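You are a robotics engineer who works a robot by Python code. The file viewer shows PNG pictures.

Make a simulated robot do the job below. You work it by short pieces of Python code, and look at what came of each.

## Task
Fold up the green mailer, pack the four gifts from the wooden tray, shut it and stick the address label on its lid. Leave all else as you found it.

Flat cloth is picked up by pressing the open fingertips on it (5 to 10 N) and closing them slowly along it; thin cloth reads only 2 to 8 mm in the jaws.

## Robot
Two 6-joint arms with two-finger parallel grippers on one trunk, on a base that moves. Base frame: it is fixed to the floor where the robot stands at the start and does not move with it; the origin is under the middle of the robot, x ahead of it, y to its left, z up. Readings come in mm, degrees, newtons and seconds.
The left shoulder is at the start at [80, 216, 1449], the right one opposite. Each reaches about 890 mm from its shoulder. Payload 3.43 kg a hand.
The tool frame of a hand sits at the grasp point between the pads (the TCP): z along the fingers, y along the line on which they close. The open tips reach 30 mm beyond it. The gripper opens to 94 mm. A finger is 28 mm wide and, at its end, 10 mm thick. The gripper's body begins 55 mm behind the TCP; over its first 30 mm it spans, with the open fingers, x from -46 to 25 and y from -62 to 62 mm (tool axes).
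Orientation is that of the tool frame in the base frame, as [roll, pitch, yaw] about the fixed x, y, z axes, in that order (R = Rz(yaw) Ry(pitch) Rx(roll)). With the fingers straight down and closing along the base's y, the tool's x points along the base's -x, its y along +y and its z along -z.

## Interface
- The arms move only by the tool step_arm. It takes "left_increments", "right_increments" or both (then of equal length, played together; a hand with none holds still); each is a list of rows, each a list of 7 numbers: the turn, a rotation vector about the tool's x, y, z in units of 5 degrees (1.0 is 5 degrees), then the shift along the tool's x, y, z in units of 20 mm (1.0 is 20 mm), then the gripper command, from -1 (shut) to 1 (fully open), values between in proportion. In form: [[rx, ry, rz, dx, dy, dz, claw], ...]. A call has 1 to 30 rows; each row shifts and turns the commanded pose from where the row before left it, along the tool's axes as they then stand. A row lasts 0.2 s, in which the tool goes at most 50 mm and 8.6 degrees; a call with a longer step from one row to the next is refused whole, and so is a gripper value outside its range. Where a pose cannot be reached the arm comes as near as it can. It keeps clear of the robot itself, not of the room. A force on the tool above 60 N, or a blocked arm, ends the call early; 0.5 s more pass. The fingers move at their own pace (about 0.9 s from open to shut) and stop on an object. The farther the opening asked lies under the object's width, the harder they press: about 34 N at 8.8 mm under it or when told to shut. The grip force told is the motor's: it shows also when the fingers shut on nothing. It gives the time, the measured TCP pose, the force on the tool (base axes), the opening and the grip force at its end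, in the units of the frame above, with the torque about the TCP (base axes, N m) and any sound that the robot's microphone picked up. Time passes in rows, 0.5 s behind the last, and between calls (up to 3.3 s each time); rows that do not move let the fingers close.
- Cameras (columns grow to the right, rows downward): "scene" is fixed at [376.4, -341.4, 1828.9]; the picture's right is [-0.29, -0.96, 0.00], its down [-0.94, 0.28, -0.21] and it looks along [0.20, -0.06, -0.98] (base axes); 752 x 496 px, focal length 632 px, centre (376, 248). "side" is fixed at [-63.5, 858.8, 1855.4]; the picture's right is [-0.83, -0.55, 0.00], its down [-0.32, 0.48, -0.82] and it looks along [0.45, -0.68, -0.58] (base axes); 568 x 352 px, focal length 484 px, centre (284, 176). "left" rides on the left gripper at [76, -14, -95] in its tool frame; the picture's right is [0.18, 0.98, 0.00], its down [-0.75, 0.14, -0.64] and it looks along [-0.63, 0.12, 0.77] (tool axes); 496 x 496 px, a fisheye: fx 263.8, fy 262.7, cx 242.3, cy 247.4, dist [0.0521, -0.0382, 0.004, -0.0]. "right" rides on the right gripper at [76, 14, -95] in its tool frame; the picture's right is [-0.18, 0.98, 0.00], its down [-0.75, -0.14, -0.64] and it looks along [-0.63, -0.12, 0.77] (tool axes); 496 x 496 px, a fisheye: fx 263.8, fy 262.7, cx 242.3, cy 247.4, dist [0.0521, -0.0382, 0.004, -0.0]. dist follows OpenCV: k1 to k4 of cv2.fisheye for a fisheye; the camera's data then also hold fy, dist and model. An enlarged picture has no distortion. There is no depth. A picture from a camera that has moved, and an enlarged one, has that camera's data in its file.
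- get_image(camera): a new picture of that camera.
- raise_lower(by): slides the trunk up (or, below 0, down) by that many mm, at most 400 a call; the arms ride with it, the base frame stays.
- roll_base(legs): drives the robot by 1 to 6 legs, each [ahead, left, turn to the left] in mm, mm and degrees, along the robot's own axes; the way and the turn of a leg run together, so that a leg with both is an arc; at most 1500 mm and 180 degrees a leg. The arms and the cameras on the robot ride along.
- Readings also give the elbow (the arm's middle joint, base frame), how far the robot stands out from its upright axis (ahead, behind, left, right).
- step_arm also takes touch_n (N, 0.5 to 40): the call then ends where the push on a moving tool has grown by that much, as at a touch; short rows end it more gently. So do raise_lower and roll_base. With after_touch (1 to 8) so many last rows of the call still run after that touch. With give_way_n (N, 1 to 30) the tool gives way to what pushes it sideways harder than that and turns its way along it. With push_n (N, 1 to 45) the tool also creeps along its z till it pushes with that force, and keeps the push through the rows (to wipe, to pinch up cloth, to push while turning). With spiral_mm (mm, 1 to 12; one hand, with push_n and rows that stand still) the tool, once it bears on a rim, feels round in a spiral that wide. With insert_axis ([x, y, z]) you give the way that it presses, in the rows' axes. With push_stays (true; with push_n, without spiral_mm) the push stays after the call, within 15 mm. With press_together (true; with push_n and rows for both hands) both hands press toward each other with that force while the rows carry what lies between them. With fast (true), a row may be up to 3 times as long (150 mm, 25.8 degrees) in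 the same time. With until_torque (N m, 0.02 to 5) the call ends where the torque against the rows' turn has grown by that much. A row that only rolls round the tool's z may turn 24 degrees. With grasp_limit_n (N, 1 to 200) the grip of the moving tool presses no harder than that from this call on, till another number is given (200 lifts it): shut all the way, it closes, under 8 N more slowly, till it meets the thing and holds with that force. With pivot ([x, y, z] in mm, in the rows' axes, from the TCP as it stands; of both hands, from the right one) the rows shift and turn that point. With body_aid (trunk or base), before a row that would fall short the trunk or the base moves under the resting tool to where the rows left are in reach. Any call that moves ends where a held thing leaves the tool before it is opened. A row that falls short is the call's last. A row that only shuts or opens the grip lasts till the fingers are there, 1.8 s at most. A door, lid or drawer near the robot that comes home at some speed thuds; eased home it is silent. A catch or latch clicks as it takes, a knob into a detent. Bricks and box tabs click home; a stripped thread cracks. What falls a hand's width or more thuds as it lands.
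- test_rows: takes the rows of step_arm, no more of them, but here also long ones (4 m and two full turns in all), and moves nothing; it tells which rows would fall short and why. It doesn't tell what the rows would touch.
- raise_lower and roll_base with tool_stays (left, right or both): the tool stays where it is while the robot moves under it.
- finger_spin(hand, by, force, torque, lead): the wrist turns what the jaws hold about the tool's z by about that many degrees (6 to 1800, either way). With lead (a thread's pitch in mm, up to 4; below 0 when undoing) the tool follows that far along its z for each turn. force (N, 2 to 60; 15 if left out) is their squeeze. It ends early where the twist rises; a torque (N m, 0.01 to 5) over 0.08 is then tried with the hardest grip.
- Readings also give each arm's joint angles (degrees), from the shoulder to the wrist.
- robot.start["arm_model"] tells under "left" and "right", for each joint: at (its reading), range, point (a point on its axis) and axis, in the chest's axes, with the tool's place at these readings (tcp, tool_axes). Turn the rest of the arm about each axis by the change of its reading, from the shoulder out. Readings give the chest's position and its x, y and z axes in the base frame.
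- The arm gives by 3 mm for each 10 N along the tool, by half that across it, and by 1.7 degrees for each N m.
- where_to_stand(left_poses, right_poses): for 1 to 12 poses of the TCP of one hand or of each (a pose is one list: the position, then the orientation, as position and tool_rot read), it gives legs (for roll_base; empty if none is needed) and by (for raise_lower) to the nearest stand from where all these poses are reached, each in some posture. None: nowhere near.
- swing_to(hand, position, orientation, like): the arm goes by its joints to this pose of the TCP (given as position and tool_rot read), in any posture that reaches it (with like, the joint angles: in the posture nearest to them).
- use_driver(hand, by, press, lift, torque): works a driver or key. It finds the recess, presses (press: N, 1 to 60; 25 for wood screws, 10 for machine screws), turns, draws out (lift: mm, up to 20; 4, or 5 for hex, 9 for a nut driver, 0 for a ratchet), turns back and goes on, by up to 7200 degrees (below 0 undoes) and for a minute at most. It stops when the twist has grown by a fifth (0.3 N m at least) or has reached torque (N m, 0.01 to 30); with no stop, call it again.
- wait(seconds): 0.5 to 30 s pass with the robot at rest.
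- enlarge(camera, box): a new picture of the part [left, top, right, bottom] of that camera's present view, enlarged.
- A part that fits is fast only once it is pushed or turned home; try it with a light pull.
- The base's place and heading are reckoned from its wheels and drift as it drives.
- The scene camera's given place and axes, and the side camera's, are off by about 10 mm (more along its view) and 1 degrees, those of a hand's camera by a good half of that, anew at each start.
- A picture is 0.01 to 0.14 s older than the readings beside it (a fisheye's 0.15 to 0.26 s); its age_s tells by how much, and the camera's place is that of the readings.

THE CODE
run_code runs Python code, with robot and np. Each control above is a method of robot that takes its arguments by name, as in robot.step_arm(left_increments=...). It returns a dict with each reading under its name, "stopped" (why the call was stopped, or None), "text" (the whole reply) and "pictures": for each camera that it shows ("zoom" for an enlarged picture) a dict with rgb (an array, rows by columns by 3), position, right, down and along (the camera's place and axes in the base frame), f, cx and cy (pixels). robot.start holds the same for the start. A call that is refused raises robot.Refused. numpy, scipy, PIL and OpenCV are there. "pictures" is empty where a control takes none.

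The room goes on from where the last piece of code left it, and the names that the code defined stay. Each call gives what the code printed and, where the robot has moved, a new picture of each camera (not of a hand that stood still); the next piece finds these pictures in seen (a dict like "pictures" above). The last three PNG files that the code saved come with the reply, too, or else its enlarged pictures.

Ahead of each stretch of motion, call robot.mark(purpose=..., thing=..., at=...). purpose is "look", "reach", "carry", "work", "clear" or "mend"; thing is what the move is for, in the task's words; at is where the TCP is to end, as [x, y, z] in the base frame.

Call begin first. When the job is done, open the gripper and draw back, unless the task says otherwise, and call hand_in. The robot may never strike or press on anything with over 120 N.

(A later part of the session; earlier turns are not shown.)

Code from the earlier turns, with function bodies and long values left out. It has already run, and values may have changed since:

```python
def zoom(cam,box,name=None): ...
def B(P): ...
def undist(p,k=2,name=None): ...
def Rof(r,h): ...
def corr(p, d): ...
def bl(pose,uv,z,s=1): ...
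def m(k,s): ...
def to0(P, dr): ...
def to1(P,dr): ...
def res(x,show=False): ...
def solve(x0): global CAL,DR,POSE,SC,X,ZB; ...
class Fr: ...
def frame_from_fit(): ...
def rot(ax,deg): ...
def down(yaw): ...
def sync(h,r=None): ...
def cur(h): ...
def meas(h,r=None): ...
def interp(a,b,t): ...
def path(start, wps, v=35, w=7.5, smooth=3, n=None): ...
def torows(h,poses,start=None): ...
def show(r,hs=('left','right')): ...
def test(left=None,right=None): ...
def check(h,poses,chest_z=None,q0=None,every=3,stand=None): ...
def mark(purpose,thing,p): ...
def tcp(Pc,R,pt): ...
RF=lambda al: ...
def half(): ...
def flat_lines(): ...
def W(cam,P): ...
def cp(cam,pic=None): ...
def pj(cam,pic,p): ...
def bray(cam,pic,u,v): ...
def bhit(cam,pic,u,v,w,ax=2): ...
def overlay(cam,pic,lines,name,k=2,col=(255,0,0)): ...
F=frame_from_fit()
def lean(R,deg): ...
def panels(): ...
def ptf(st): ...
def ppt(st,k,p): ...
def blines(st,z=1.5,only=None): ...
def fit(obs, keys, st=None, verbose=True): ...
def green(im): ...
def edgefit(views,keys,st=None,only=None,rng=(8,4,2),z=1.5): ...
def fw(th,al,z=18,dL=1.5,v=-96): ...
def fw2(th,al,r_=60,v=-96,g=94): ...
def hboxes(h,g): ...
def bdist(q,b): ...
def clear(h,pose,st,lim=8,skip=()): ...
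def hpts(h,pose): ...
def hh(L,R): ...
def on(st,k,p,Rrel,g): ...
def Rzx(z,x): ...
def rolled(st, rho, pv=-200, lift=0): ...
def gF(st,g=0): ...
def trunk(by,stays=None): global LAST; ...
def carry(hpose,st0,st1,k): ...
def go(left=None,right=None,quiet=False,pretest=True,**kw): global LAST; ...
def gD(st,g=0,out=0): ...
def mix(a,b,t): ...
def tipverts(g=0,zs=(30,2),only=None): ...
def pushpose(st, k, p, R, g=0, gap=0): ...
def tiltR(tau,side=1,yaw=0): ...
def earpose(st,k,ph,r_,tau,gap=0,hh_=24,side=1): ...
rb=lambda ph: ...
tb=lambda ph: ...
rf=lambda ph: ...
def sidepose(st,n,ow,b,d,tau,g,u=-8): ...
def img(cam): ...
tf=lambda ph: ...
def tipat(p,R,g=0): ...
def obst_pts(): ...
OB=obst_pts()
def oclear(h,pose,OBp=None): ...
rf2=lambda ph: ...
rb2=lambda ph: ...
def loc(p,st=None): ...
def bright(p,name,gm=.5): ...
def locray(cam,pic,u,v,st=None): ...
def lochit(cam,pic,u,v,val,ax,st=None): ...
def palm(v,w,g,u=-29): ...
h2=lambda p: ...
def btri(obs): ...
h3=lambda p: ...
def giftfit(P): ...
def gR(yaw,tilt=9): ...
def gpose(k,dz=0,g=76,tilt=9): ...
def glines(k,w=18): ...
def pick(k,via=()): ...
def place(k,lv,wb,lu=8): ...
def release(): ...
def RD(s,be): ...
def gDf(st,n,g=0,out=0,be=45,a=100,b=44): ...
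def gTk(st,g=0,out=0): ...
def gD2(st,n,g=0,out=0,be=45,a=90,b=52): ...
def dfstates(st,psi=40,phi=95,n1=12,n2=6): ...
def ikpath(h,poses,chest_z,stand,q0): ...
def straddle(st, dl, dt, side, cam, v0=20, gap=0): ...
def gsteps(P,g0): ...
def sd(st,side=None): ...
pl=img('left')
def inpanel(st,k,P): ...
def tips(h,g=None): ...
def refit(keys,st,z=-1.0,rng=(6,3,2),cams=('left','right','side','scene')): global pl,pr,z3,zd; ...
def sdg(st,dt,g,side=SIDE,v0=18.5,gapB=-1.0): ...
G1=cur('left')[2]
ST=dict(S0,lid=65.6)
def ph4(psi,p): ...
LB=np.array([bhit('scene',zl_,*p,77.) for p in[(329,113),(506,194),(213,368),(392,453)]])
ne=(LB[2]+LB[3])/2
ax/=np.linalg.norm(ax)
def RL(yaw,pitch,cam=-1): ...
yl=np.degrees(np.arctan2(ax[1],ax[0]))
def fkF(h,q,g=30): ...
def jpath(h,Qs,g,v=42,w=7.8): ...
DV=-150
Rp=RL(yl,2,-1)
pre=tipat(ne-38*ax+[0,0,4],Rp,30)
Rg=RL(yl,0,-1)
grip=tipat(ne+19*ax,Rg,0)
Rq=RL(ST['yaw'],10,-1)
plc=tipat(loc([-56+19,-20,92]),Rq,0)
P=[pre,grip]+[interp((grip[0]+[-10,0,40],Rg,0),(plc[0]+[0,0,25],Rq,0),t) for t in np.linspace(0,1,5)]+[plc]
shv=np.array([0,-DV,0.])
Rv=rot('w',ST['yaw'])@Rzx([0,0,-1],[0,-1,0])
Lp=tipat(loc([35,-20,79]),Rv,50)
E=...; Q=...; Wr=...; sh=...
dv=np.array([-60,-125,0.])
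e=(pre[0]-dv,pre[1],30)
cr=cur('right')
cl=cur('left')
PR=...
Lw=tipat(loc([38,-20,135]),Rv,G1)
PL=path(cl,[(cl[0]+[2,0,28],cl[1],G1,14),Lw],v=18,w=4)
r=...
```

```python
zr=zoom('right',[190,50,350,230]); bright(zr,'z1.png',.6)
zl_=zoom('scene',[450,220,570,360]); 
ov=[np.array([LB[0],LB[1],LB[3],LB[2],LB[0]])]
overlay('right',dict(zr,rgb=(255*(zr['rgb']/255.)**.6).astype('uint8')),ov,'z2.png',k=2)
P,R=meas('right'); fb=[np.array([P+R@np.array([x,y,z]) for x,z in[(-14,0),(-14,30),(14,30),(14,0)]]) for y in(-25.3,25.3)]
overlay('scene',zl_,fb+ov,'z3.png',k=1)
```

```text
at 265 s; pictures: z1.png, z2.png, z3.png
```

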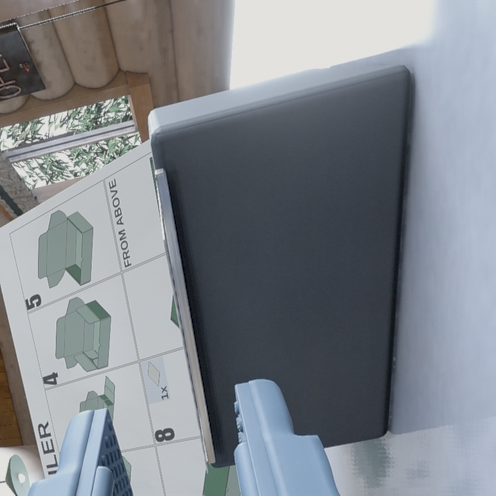

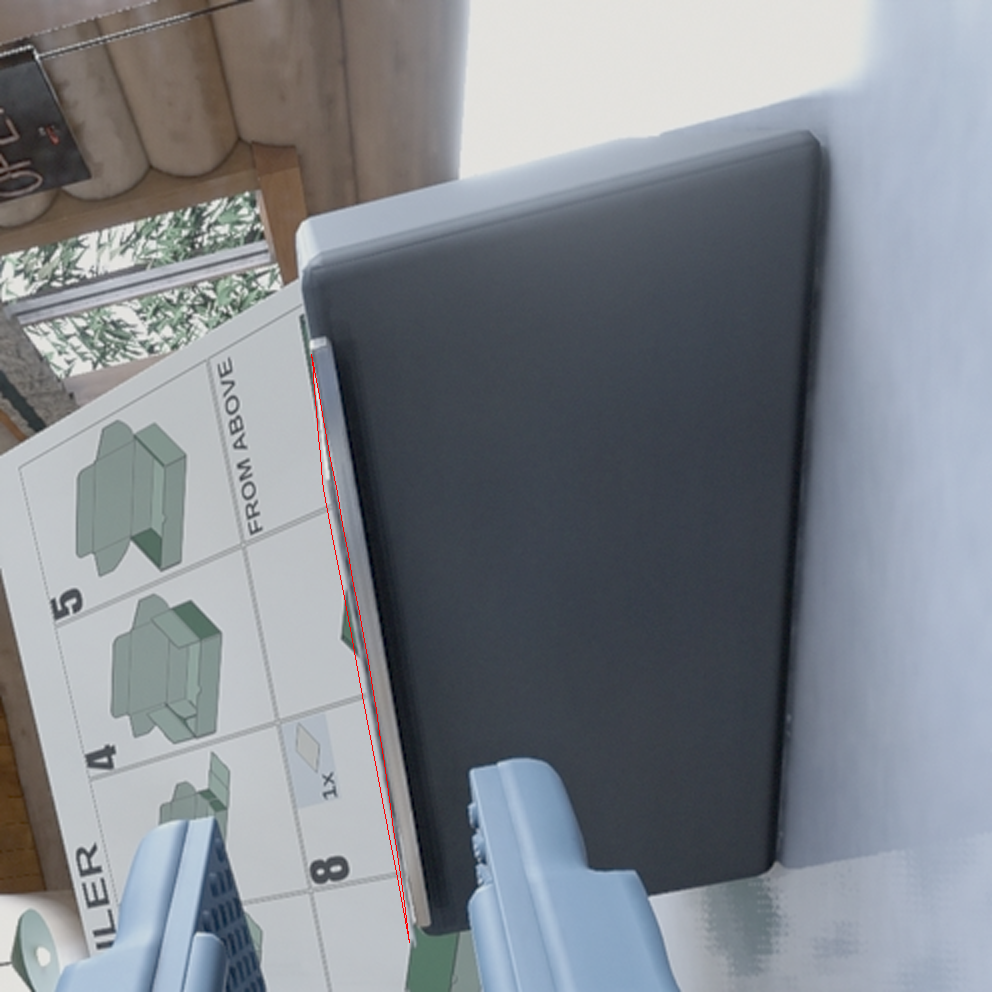

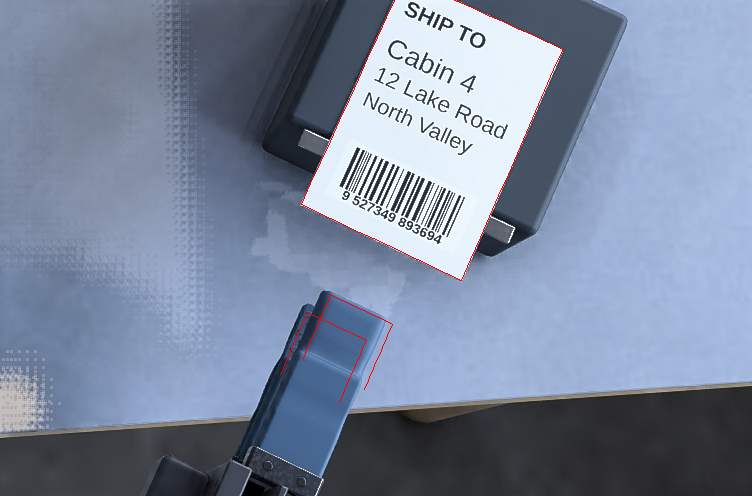

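```python
bar=[bhit('scene',zl_,*p,75.5) for p in[(299,146),(510,244)]]; print([round((b-ne)@ax,1) for b in bar])
z4=zoom('right',[232,115,282,165]); bright(z4,'z1.png',.7)
overlay('right',z4,[np.array([LB[1],LB[3],LB[2]])],'z2.png',k=2)
```

```text
[np.float64(23.6), np.float64(24.1)]
at 265 s; pictures: z1.png, z2.png
```

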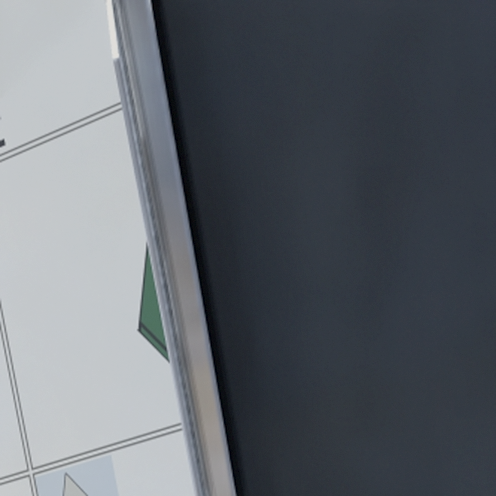

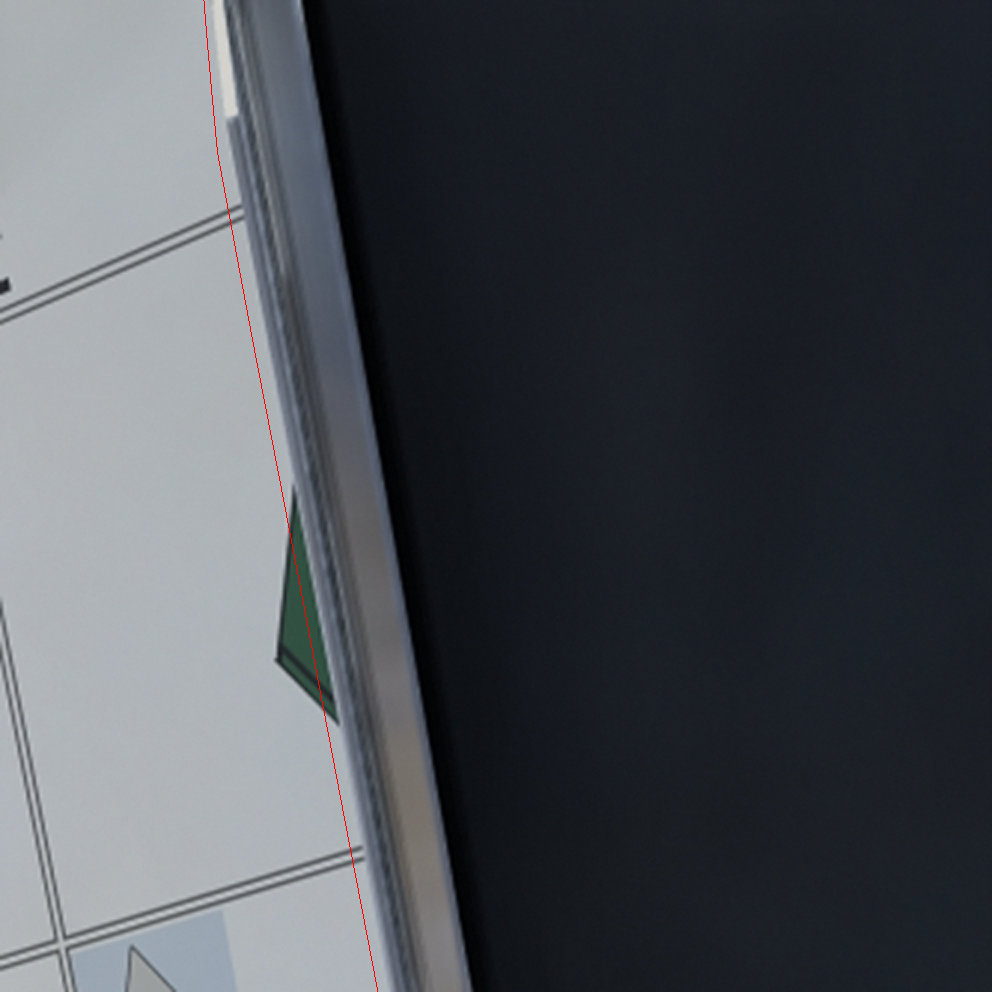

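```python
lat=np.array([-ax[1],ax[0],0.]); tp=ne+20*ax-1.5*lat; tp[2]=76.2
grip=tipat(tp,Rg,30); cr=cur('right')
g_=lambda d,g:(grip[0]-d*ax,Rg,g)
PR=[interp(cr,g_(30,30),.4),g_(30,30),g_(16,20),g_(6,20),g_(1,20),g_(0,20)]
mark('reach','address label',grip[0]); r=go(None,PR)
zr=zoom('right',[200,110,320,250]); bright(zr,'z1.png',.7); zl_=zoom('scene',[450,200,570,340],'z2.png')
```

```text
left P [ 71.   59.  163.6] err [ 0.  -0.2 -0.3] ang 0.1 F [-0.5  0.5 -0.3] T [-1.  1. -3.] open 50.6 0.0 q [ -11   39   63    0 -102   99]
right P [-106.3 -407.    77.4] err [1.4 0.5 1.2] ang 0.3 F [-0.3  0.1 -0.3] T [ 3. -0. -1.] open 20.3 0.0 q [  12  -16   82 -141  -30   55]
  t 266.2 chest z 1398.2 stopped: None ["right joints allow a turn about the tool's z of: [110.0, -230.0]"]
at 266 s; pictures: scene, right, side, z1.png, z2.png
```

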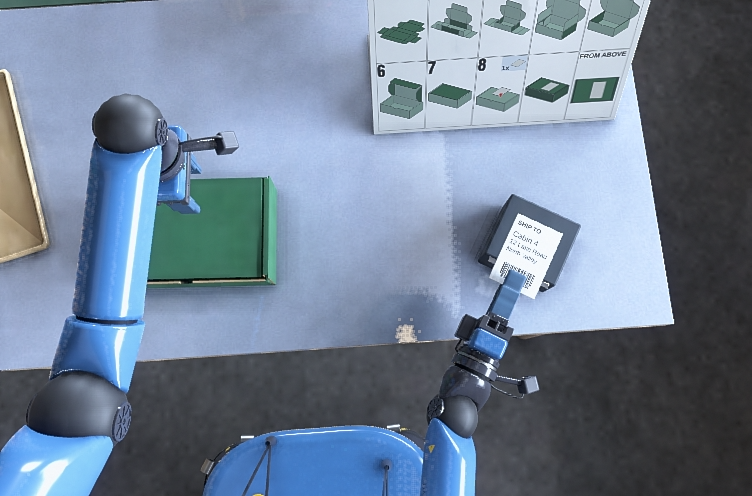

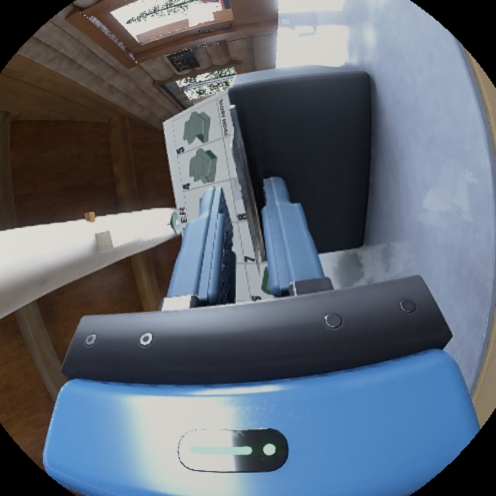

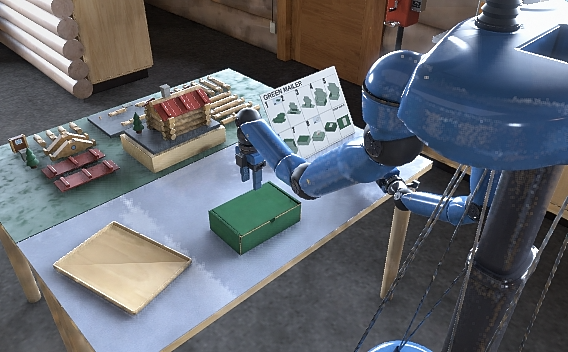

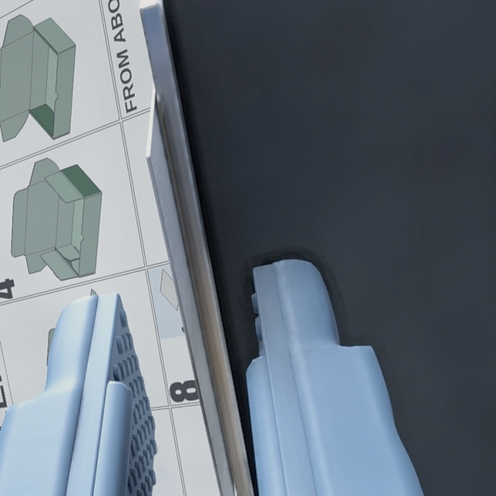

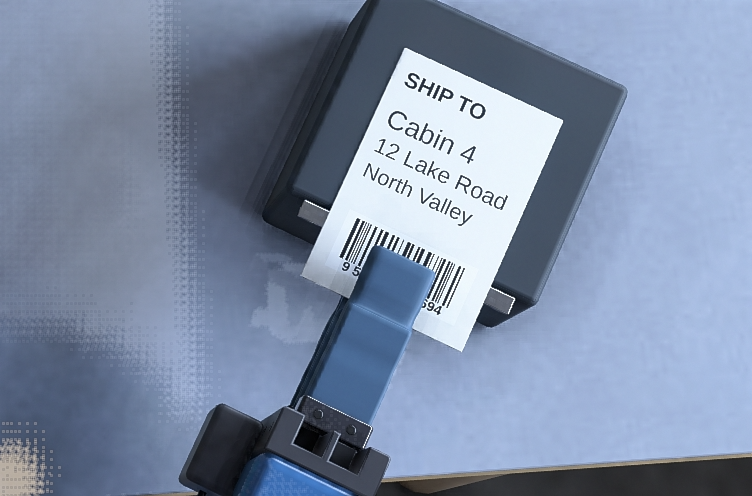

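```python
cr=cur('right')
r=go(None,[(cr[0],cr[1],0)]*2)
if r['right_grasp_force']>10 and r['right_opening']>1.5:
    mark('carry','address label',cr[0]+[0,0,22]-6*ax)
    r=go(None,[(cr[0]+[0,0,d]-.25*d*ax,cr[1],0) for d in(2,5,10,16,22)])
zr=zoom('right',[170,60,330,250]); bright(zr,'z1.png',.7); zl_=zoom('scene',[450,185,590,340],'z2.png')
```

```text
left P [ 70.9  59.1 163.7] err [-0.1 -0.1 -0.2] ang 0.1 F [ 0.4  0.5 -0.3] T [0. 3. 0.] open 50.6 0.0 q [ -11   39   63    0 -102   99]
right P [-106.  -407.    77.3] err [1.6 0.4 1.1] ang 0.3 F [ 0.3 -0.   0.1] T [ 1. -2. -2.] open 0.0 29.3 q [  12  -16   82 -141  -30   55]
  t 267.4 chest z 1398.2 stopped: None ["right joints allow a turn about the tool's z of: [110.0, -230.0]"]
at 267 s; pictures: scene, right, side, z1.png, z2.png
```

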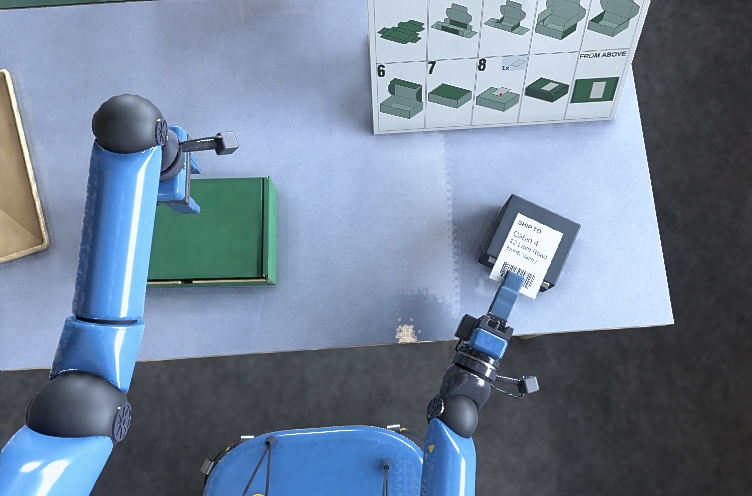

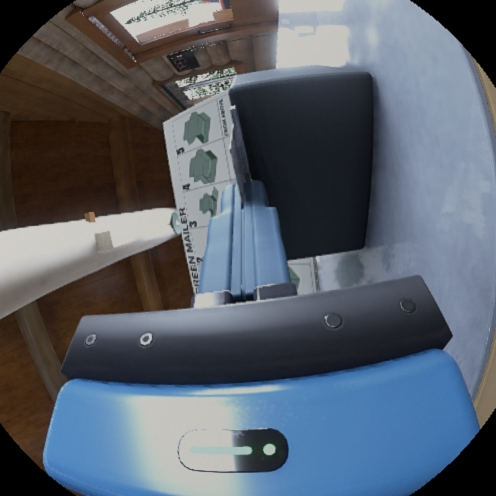

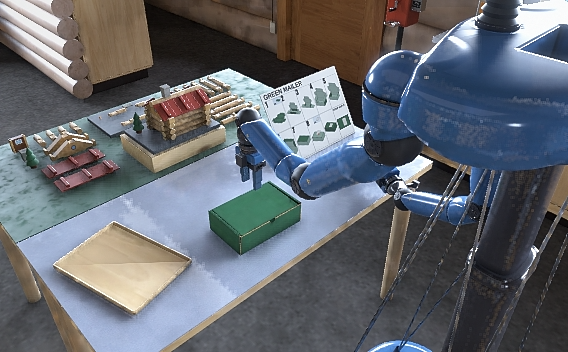

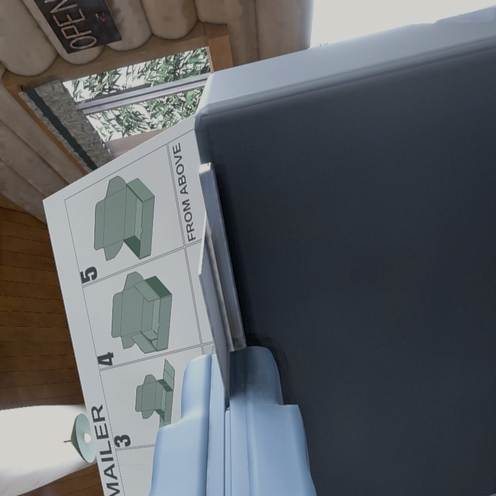

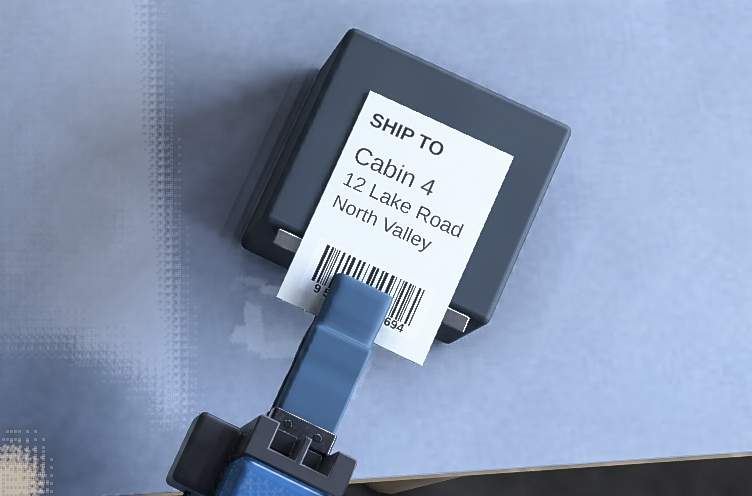

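```python
mark('carry','address label',cr[0]+[0,0,22]-5*ax)
r=go(None,[(cr[0]+[0,0,d]-.25*d*ax,cr[1],0) for d in(2,5,10,16,22)])
zr=zoom('right',[170,60,330,250]); bright(zr,'z1.png',.7); zl_=zoom('scene',[450,185,590,340],'z2.png')
```

```text
left P [ 70.8  59.1 163.8] err [-0.2 -0.1 -0.1] ang 0.1 F [-0.3 -0.5 -1. ] T [ 2.  2. -1.] open 50.6 0.1 q [ -11   39   63    0 -102   99]
right P [-108.8 -402.4   98.3] err [3.6 2.3 0.1] ang 0.3 F [-0.5 -0.6  0.2] T [-3.  0. -3.] open 0.0 29.2 q [  11  -18   88 -135  -27   48]
  t 268.8 chest z 1398.2 stopped: None ["right joints allow a turn about the tool's z of: [120.0, -220.0]"]
at 269 s; pictures: scene, right, side, z1.png, z2.png
```

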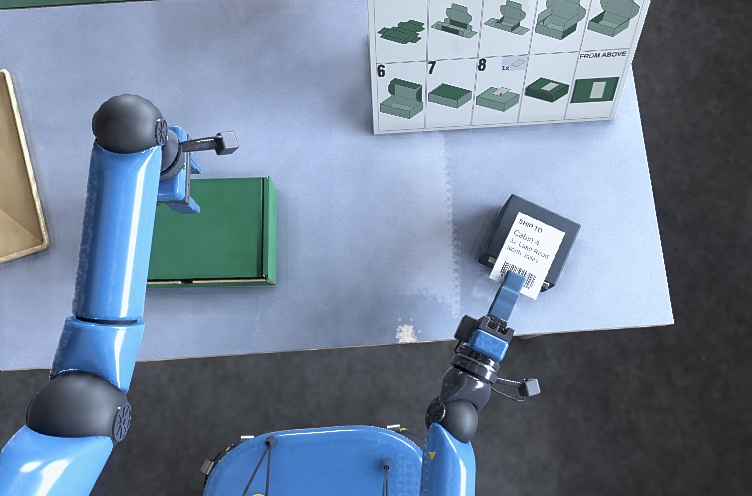

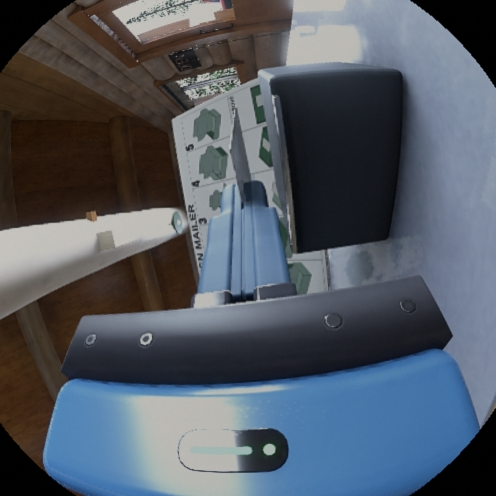

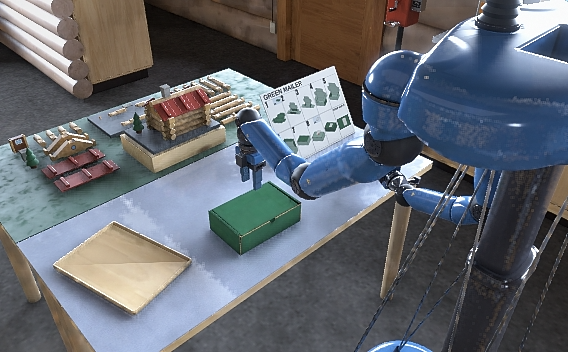

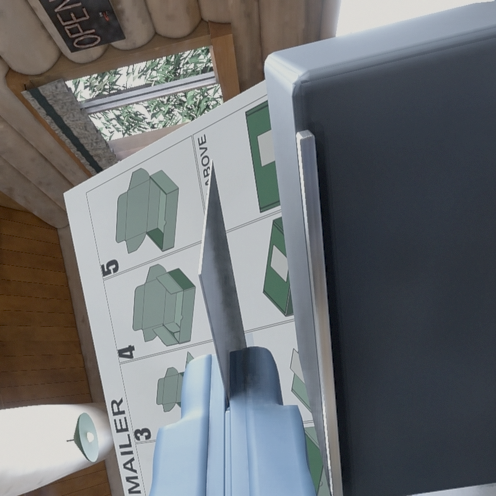

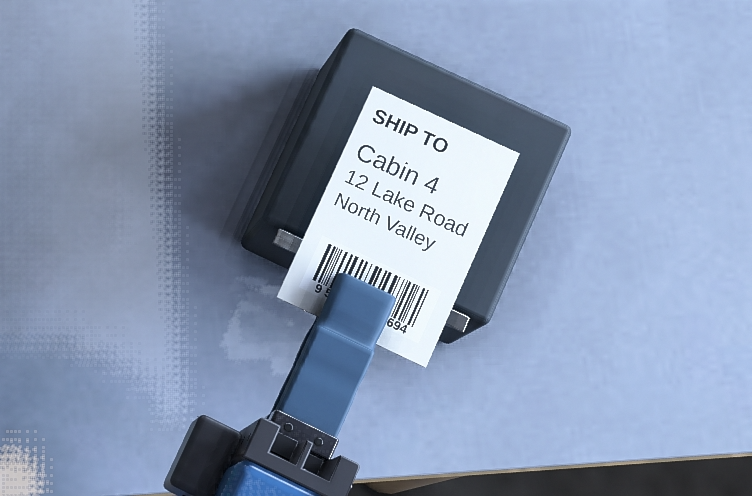

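```python
P,R=meas('right')
# label corners in the tool frame, from the right camera (its own frame, free of base drift)
def tool_hit(cam,pic,uv,P,R,y=0.):
    o,d=bray(cam,pic,*uv); o=(o-P)@R; d=d@R; return o+d*(y-o[1])/d[1]
LS=np.array([bhit('scene',zl_,*p,98.6) for p in[(373,86),(519,153),(277,296),(427,367)]]); print(((LS-P)@R).round(1))
print(tool_hit('right',zr,(201,275),P,R),tool_hit('right',zr,(213,163),P,R))
Sa=refit(['u','v','yaw','lid'],ST,cams=('side','scene')); Sb=refit(['u','v','yaw'],dict(ST,lid=Sa['lid']),cams=('left',))
overlay('left',pl,blines(Sb,z=-1.5,only=['lid','fw','spL','spR']),'o1.png',k=2); zz=zoom('side',[200,172,310,262],'o2.png')
```

```text
[[-37.7  -0.5 122.4]
 [ 37.8  -0.5 122.8]
 [-37.2  -0.3   9. ]
 [ 39.1  -0.3   9.3]]
[39.5  0.   9.5] [ 37.8   0.  118.8]
{'u': 32.56, 'v': 82.56, 'yaw': -2.43, 'lid': 89.69} n 317 med 0.21
{'u': 30.06, 'v': 81.27, 'yaw': -2.52} n 117 med 0.26
at 269 s; pictures: o1.png, o2.png
```

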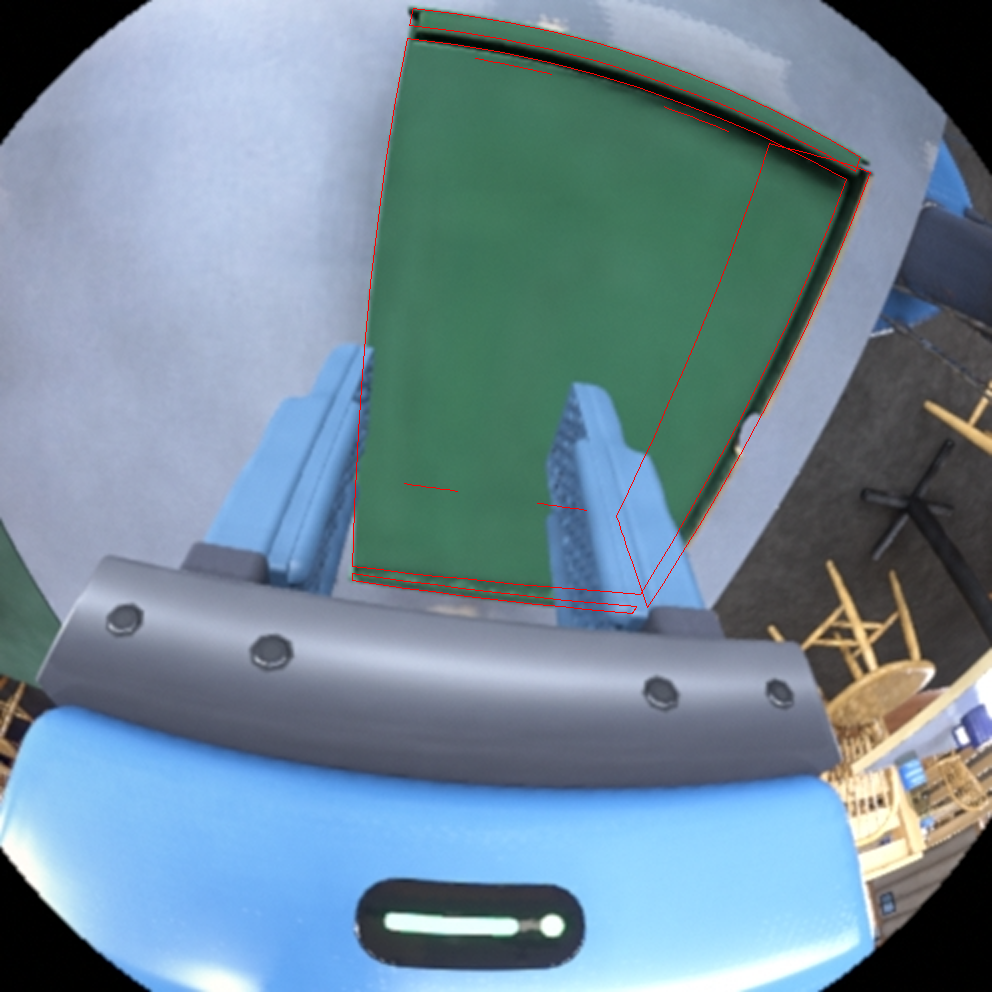

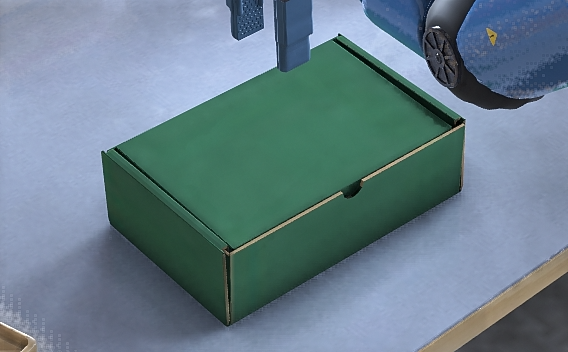

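```python
zf=zoom('right',[170,165,320,315]); P,R=meas('right')
L=[np.array([P+R@np.array([14,y,z]) for z in(30,-55)]) for y in(10,15,20,-10,-15,-20)]+[np.array([P+R@np.array([14,y,z]) for y in(-22,22)]) for z in(30,10,-10,-30)]
overlay('right',zf,L,'o1.png',k=2)
```

```text
at 269 s; pictures: o1.png
```

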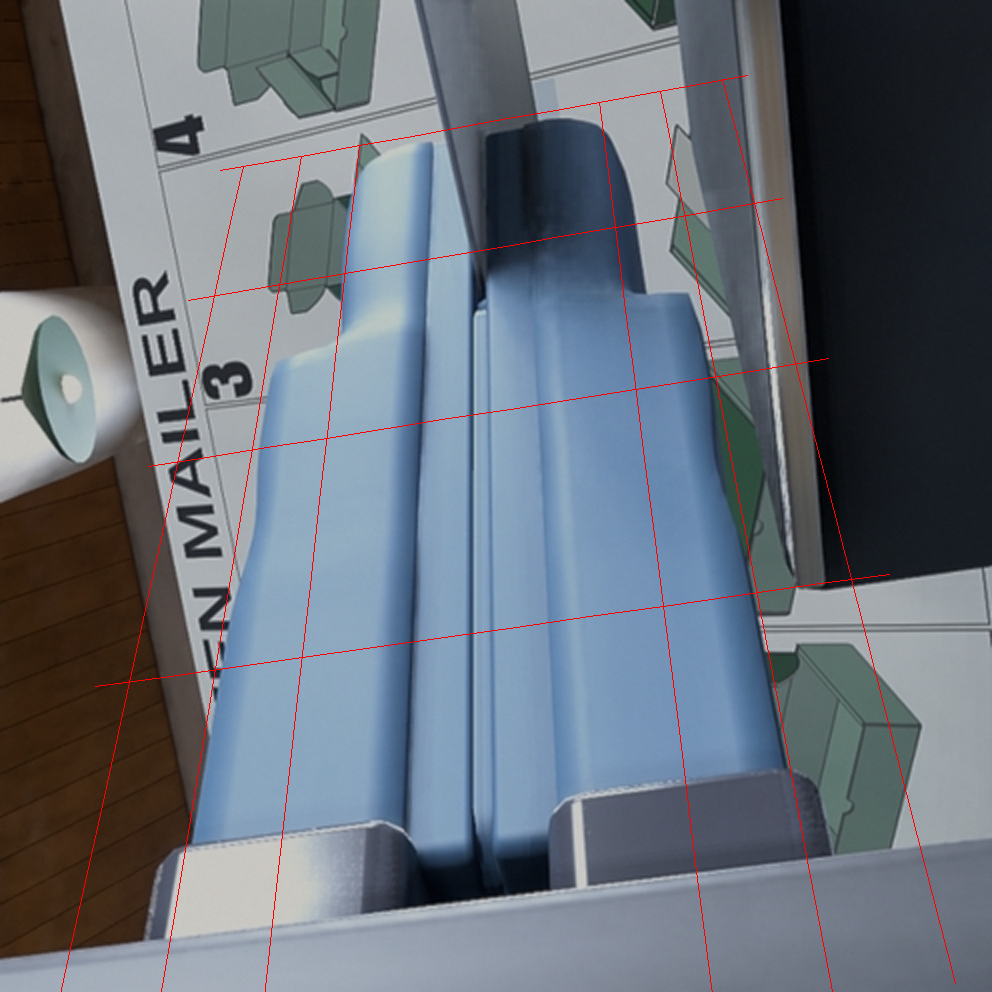

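```python
ST.update(u=30.8,v=81.4,yaw=-2.45,bw=92.2,lid=89.3)
AL=7.7; Rq=RL(ST['yaw']-0.3,AL,-1)
cen=loc([0.3,-20,0]); Pq=cen-Rq@np.array([1.2,0,66]); Pq[2]=92.8+30*np.sin(np.radians(AL)); plc=(Pq,Rq,0)
print(Pq,Pq+Rq@[0,0,122.7],Pq+Rq@[0,0,9.3])
cr=cur('right'); hov=(Pq+[0,0,7],Rq,0)
PR=path(cr,[(np.array([-88,-330,114.]),RL(-24,1,-1),0),(np.array([-42,-20,118.]),RL(-5,4,-1),0),hov+(24,)],v=36,w=5)
cl=cur('left'); Lh=tipat(loc([55,-20,112]),Rv,0)
PL=[cl]*(len(PR)-5)+[(cl[0],cl[1],0)]+[(p[0],p[1],0) for p in [interp(cl,Lh,t) for t in(.15,.5,.85,1)]]
print(len(PR),[(i,clear('right',p,ST,lim=8)) for i,p in enumerate(PR) if clear('right',p,ST,lim=8)],min(oclear('right',p,OB[OB[:,2]<76]) for p in PR),min(hh(a,b) for a,b in zip(PL,PR)))
mark('carry','address label',Pq); r=go(PL,PR)
z3=zoom('scene',[100,150,300,310],'z1.png'); zz=zoom('side',[200,160,320,262],'z2.png')
```

```text
[-35.   65.7  96.8] [86.4 59.9 80.4] [-25.8  65.3  95.6]
17 [] 45 72
left P [ 86.6  59.  142. ] err [ 1.7 -0.1  0. ] ang 0.2 F [ 0.  -0.6 -0.5] T [ 0. -1.  1.] open 0.0 24.3 q [-11  42  54   0 -96  99]
right P [-33.7  65.4 104.6] err [ 1.3 -0.4  0.8] ang 0.4 F [0.7 0.1 0.7] T [-1.  2.  0.] open 0.0 28.3 q [-53  15  59 -92 -55  15]
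  t 272.8 chest z 1398.2 stopped: None ["left joints allow a turn about the tool's z of: [270.0, -70.0]", "right joints allow a turn about the tool's z of: [150.0, -180.0]"]
at 273 s; pictures: scene, right, left, side, z1.png, z2.png
```

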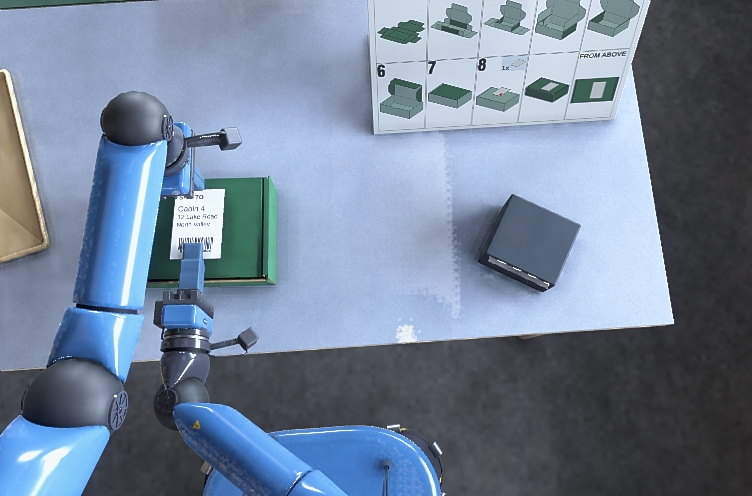

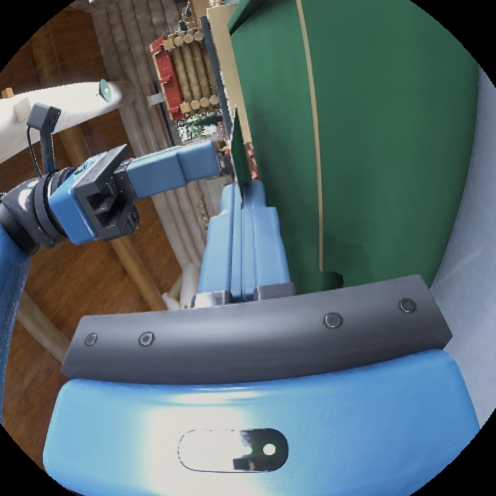

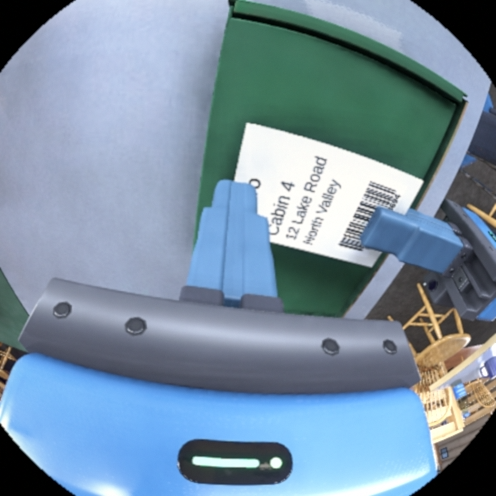

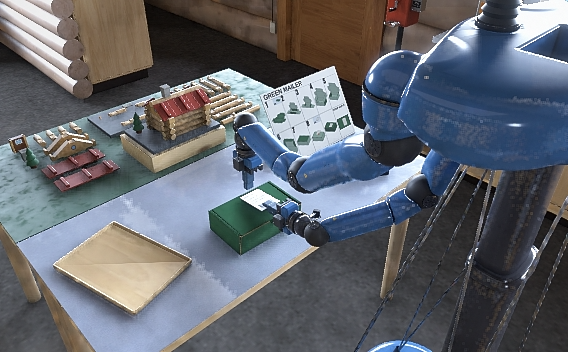

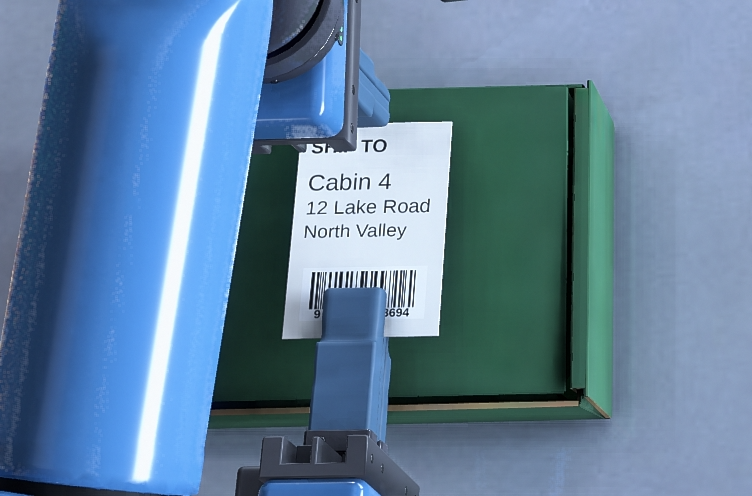

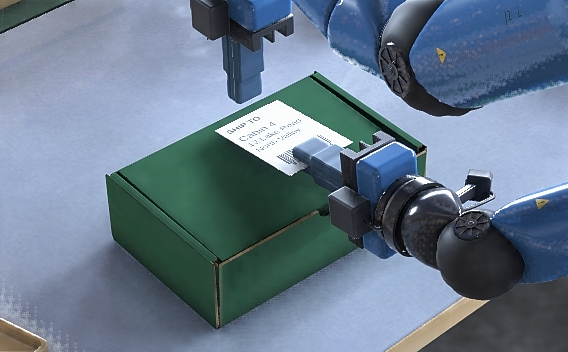

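```python
P,R=meas('right'); C=lambda x,z:P+R@np.array([x,0,z])
wf=C(0,122.7)[2]+.5; wn=C(0,9.3)[2]+.5; print(wf,wn)
pts={'far right':bhit('scene',z3,452,121,wf),'near right':bhit('scene',z3,440,336,wn),'near left':bhit('scene',z3,281,339,wn),
     's far left':bhit('side',zz,215,131,wf),'s far right':bhit('side',zz,279,99,wf),'s near left':bhit('side',zz,290,176,wn),
     'l far right':None}
for k,p in pts.items():
    if p is not None: print(k,inpanel(Sa,'base',p).round(1))
pl=img('left')
print('left cam',[inpanel(Sb,'base',bhit('left',pl,*uv,w)).round(1) for uv,w in(((246,123),wf),((422,180),wn),((371,267),wn))])
print('model',[inpanel(ST,'base',C(x,z)).round(1) for x,z in((38.9,122.7),(38.9,9.3),(-36.5,9.3))])
```

```text
89.29678029993305 103.90220095182868
far right [ 57.1 -58.7  87.8]
near right [-56.6 -59.2 102.4]
near left [-56.   18.1 102.4]
s far left [56.7 18.2 87.8]
s far right [ 56.8 -60.   87.8]
s near left [-57.   18.4 102.4]
left cam [array([ 57.3, -59. ,  87.8]), array([-54.2, -58.7, 102.4]), array([-54.7,  17.4, 102.4])]
model [array([ 57.5, -58.9,  87.3]), array([-54.9, -57.7, 101.9]), array([-54.2,  17.7, 101.9])]
at 273 s; pictures: none, as the robot has not moved
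```

```python
cr=cur('right'); cl=cur('left')
e=(cr[0]+[0,.8,-8.0],cr[1],0); Ld=tipat(loc([50.5,-20,86.5]),Rv,0)
PR=[interp(cr,e,t) for t in(.35,.75,.95,1)]; PL=[interp(cl,Ld,t) for t in(.25,.62,.9,1)]
r=go(PL,PR)
mark('work','address label',Ld[0]-[0,0,3.5])
cl=cur('left'); r=go([cl]*4,None,push_n=3.5,push_stays=True); print(meas('left')[0][2]-30)
zr=zoom('right',[190,90,330,240],'z1.png'); zz=zoom('side',[215,165,305,235],'z2.png')
```

```text
left P [ 81.2  59.8 115.9] err [ 0.8  0.5 -0.6] ang 0.1 F [-0.6  0.2  0. ] T [-2. -0.  2.] open 0.0 24.7 q [-11  41  51   0 -92  99]
right P [-33.3  66.5  94.5] err [ 1.7 -0.  -1.3] ang 0.5 F [0.  0.7 0.1] T [-3. -1. -4.] open 0.0 29.2 q [-53  16  55 -94 -56  18]
  t 274.0 chest z 1398.2 stopped: None ["left joints allow a turn about the tool's z of: [270.0, -70.0]", "right joints allow a turn about the tool's z of: [150.0, -190.0]"]
left P [ 81.5  60.9 112. ] err [ 1.1  1.6 -4.5] ang 0.2 F [0.7 0.4 0.2] T [-0.  1.  1.] open 0.0 23.8 q [-11  41  50   0 -91  99]
right P [-33.3  66.5  94.8] err [ 1.7 -0.  -1. ] ang 0.3 F [-0.6 -0.1  0.6] T [ -2. -14.  -2.] open 0.0 29.1 q [-53  16  56 -94 -55  18]
  t 275.1 chest z 1398.2 stopped: None ["left joints allow a turn about the tool's z of: [270.0, -70.0]"]
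81.99999999999999
at 275 s; pictures: scene, right, left, side, z1.png, z2.png
```

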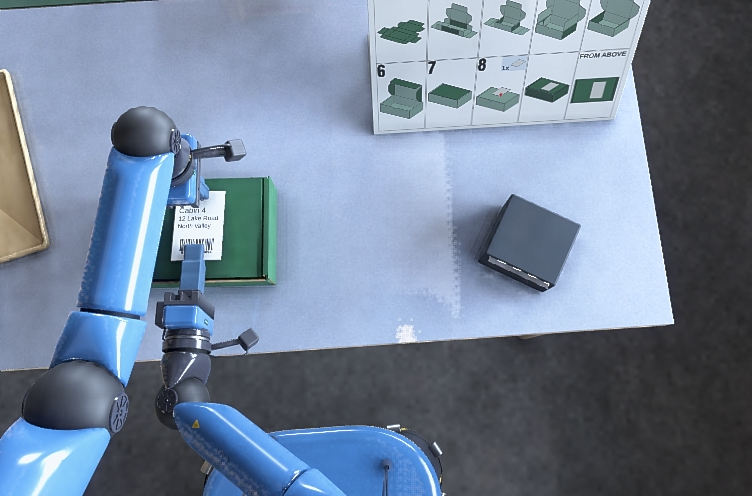

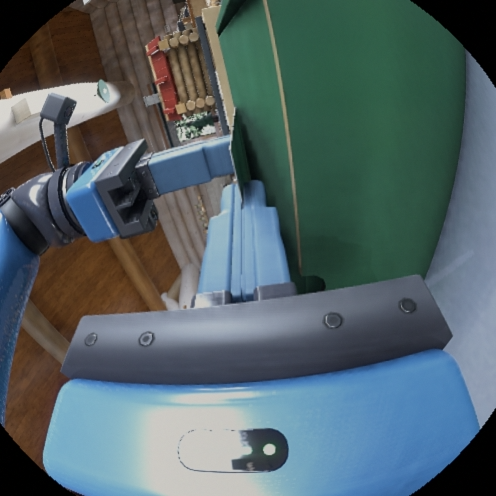

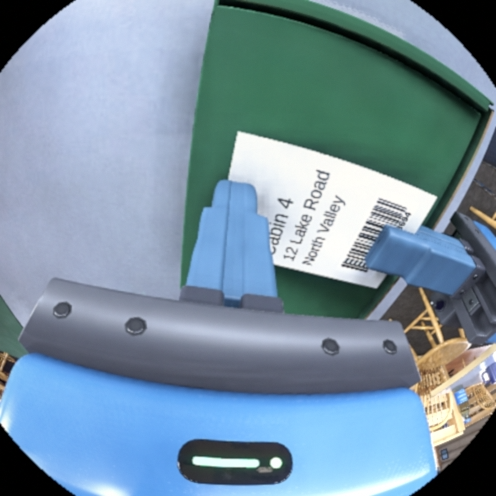

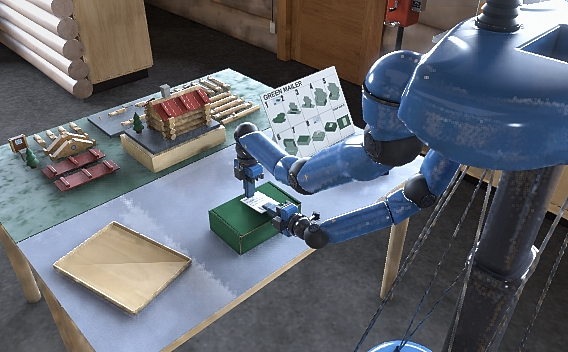

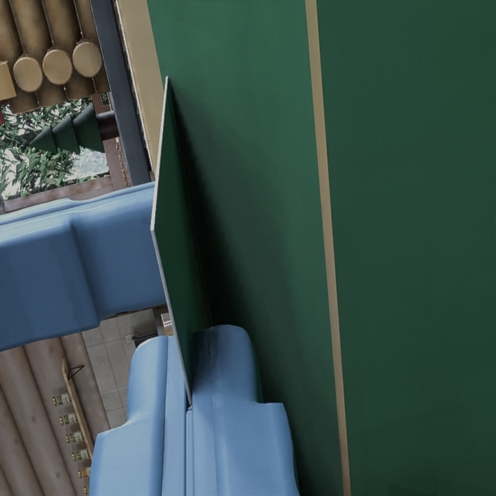

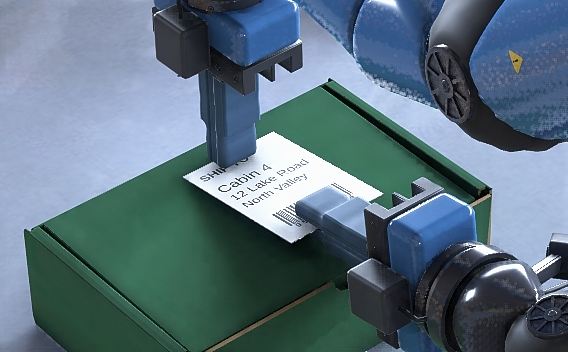

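```python
cr=cur('right'); mark('clear','address label',cr[0]-45*cr[1][:,2]+[0,0,2])
r=go(None,[(cr[0]+[0,0,.8],cr[1],6),(cr[0]+[0,0,1.8],cr[1],6),(cr[0]+[0,0,1.8],cr[1],6),(cr[0]+[0,0,1.8],cr[1],6)]); print(meas('left')[0][2]-30)
zr=zoom('right',[190,90,330,240],'z1.png')
```

```text
left P [ 81.   60.8 111.6] err [ 0.6  1.6 -4.9] ang 0.1 F [-0.6 -1.   3.7] T [ 2. -1. -2.] open 0.0 23.8 q [-11  41  49   0 -91  99]
right P [-34.5  68.4  98.3] err [0.6 1.8 0.7] ang 0.3 F [ 0.4 -1.2 -0.1] T [-2. -0. -1.] open 6.0 0.2 q [-53  15  56 -93 -55  17]
  t 276.5 chest z 1398.2 stopped: None ["right joints allow a turn about the tool's z of: [150.0, -190.0]"]
81.60000000000001
at 276 s; pictures: scene, right, side, z1.png
```

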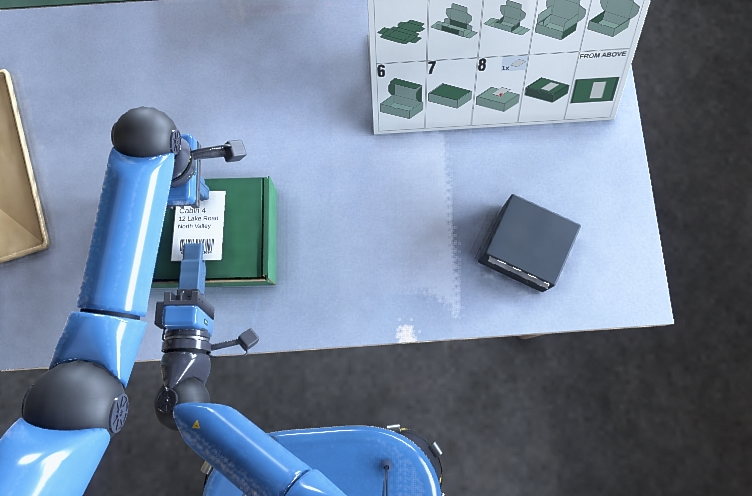

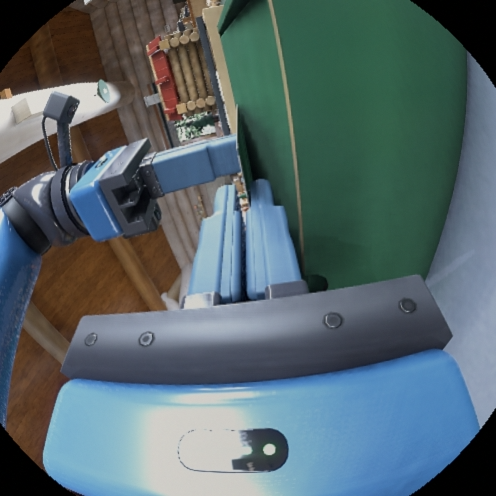

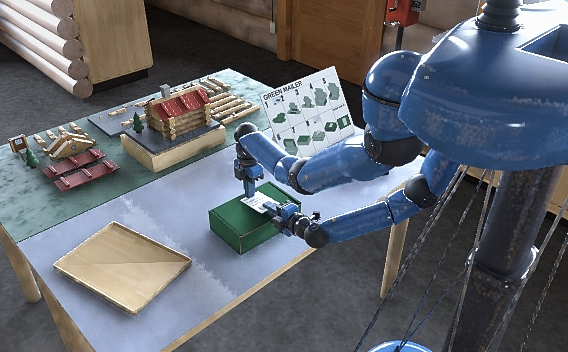

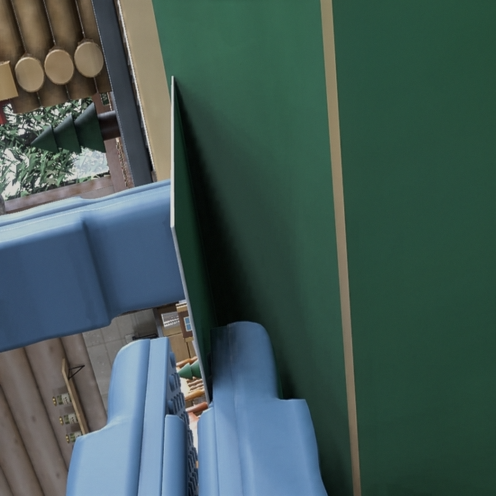

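```python
cr=cur('right'); bk=-cr[1][:,2].copy(); bk[2]=0.04
PR=[(cr[0]+d*bk,cr[1],6) for d in(4,11,19,28)]; e=(np.array([-135,-75,128.]),RL(-6,10,-1),40)
PR+=gsteps(path(PR[-1],[(cr[0]+44*bk+[0,-3,3],cr[1],6,16),e],v=32,smooth=2),6)
mark('clear','address label',e[0]); r=go(None,PR); print(meas('left')[0][2]-30)
z3=zoom('scene',[100,150,300,310],'z1.png'); zz=zoom('side',[200,160,320,262],'z2.png')
```

```text
Traceback (most recent call last):
  File "code146", line 5, in <module>
    mark('clear','address label',e[0]); r=go(None,PR); print(meas('left')[0][2]-30)
                                          ~~^^^^^^^^^
  File "code40", line 10, in go
    if 'every row is in reach' not in t: raise Exception('not moved: '+t)
                                         ^^^^^^^^^^^^^^^^^^^^^^^^^^^^^^^^
Exception: not moved: right hand would fall short: row 6 (row 6: the arm would meet the robot's body; short by 17.0 mm and 0.0 degrees; another posture of the arm reaches the last pose; with body_aid the robot looks for a place from which the rows are in reach)
at 276 s; pictures: scene, side
```

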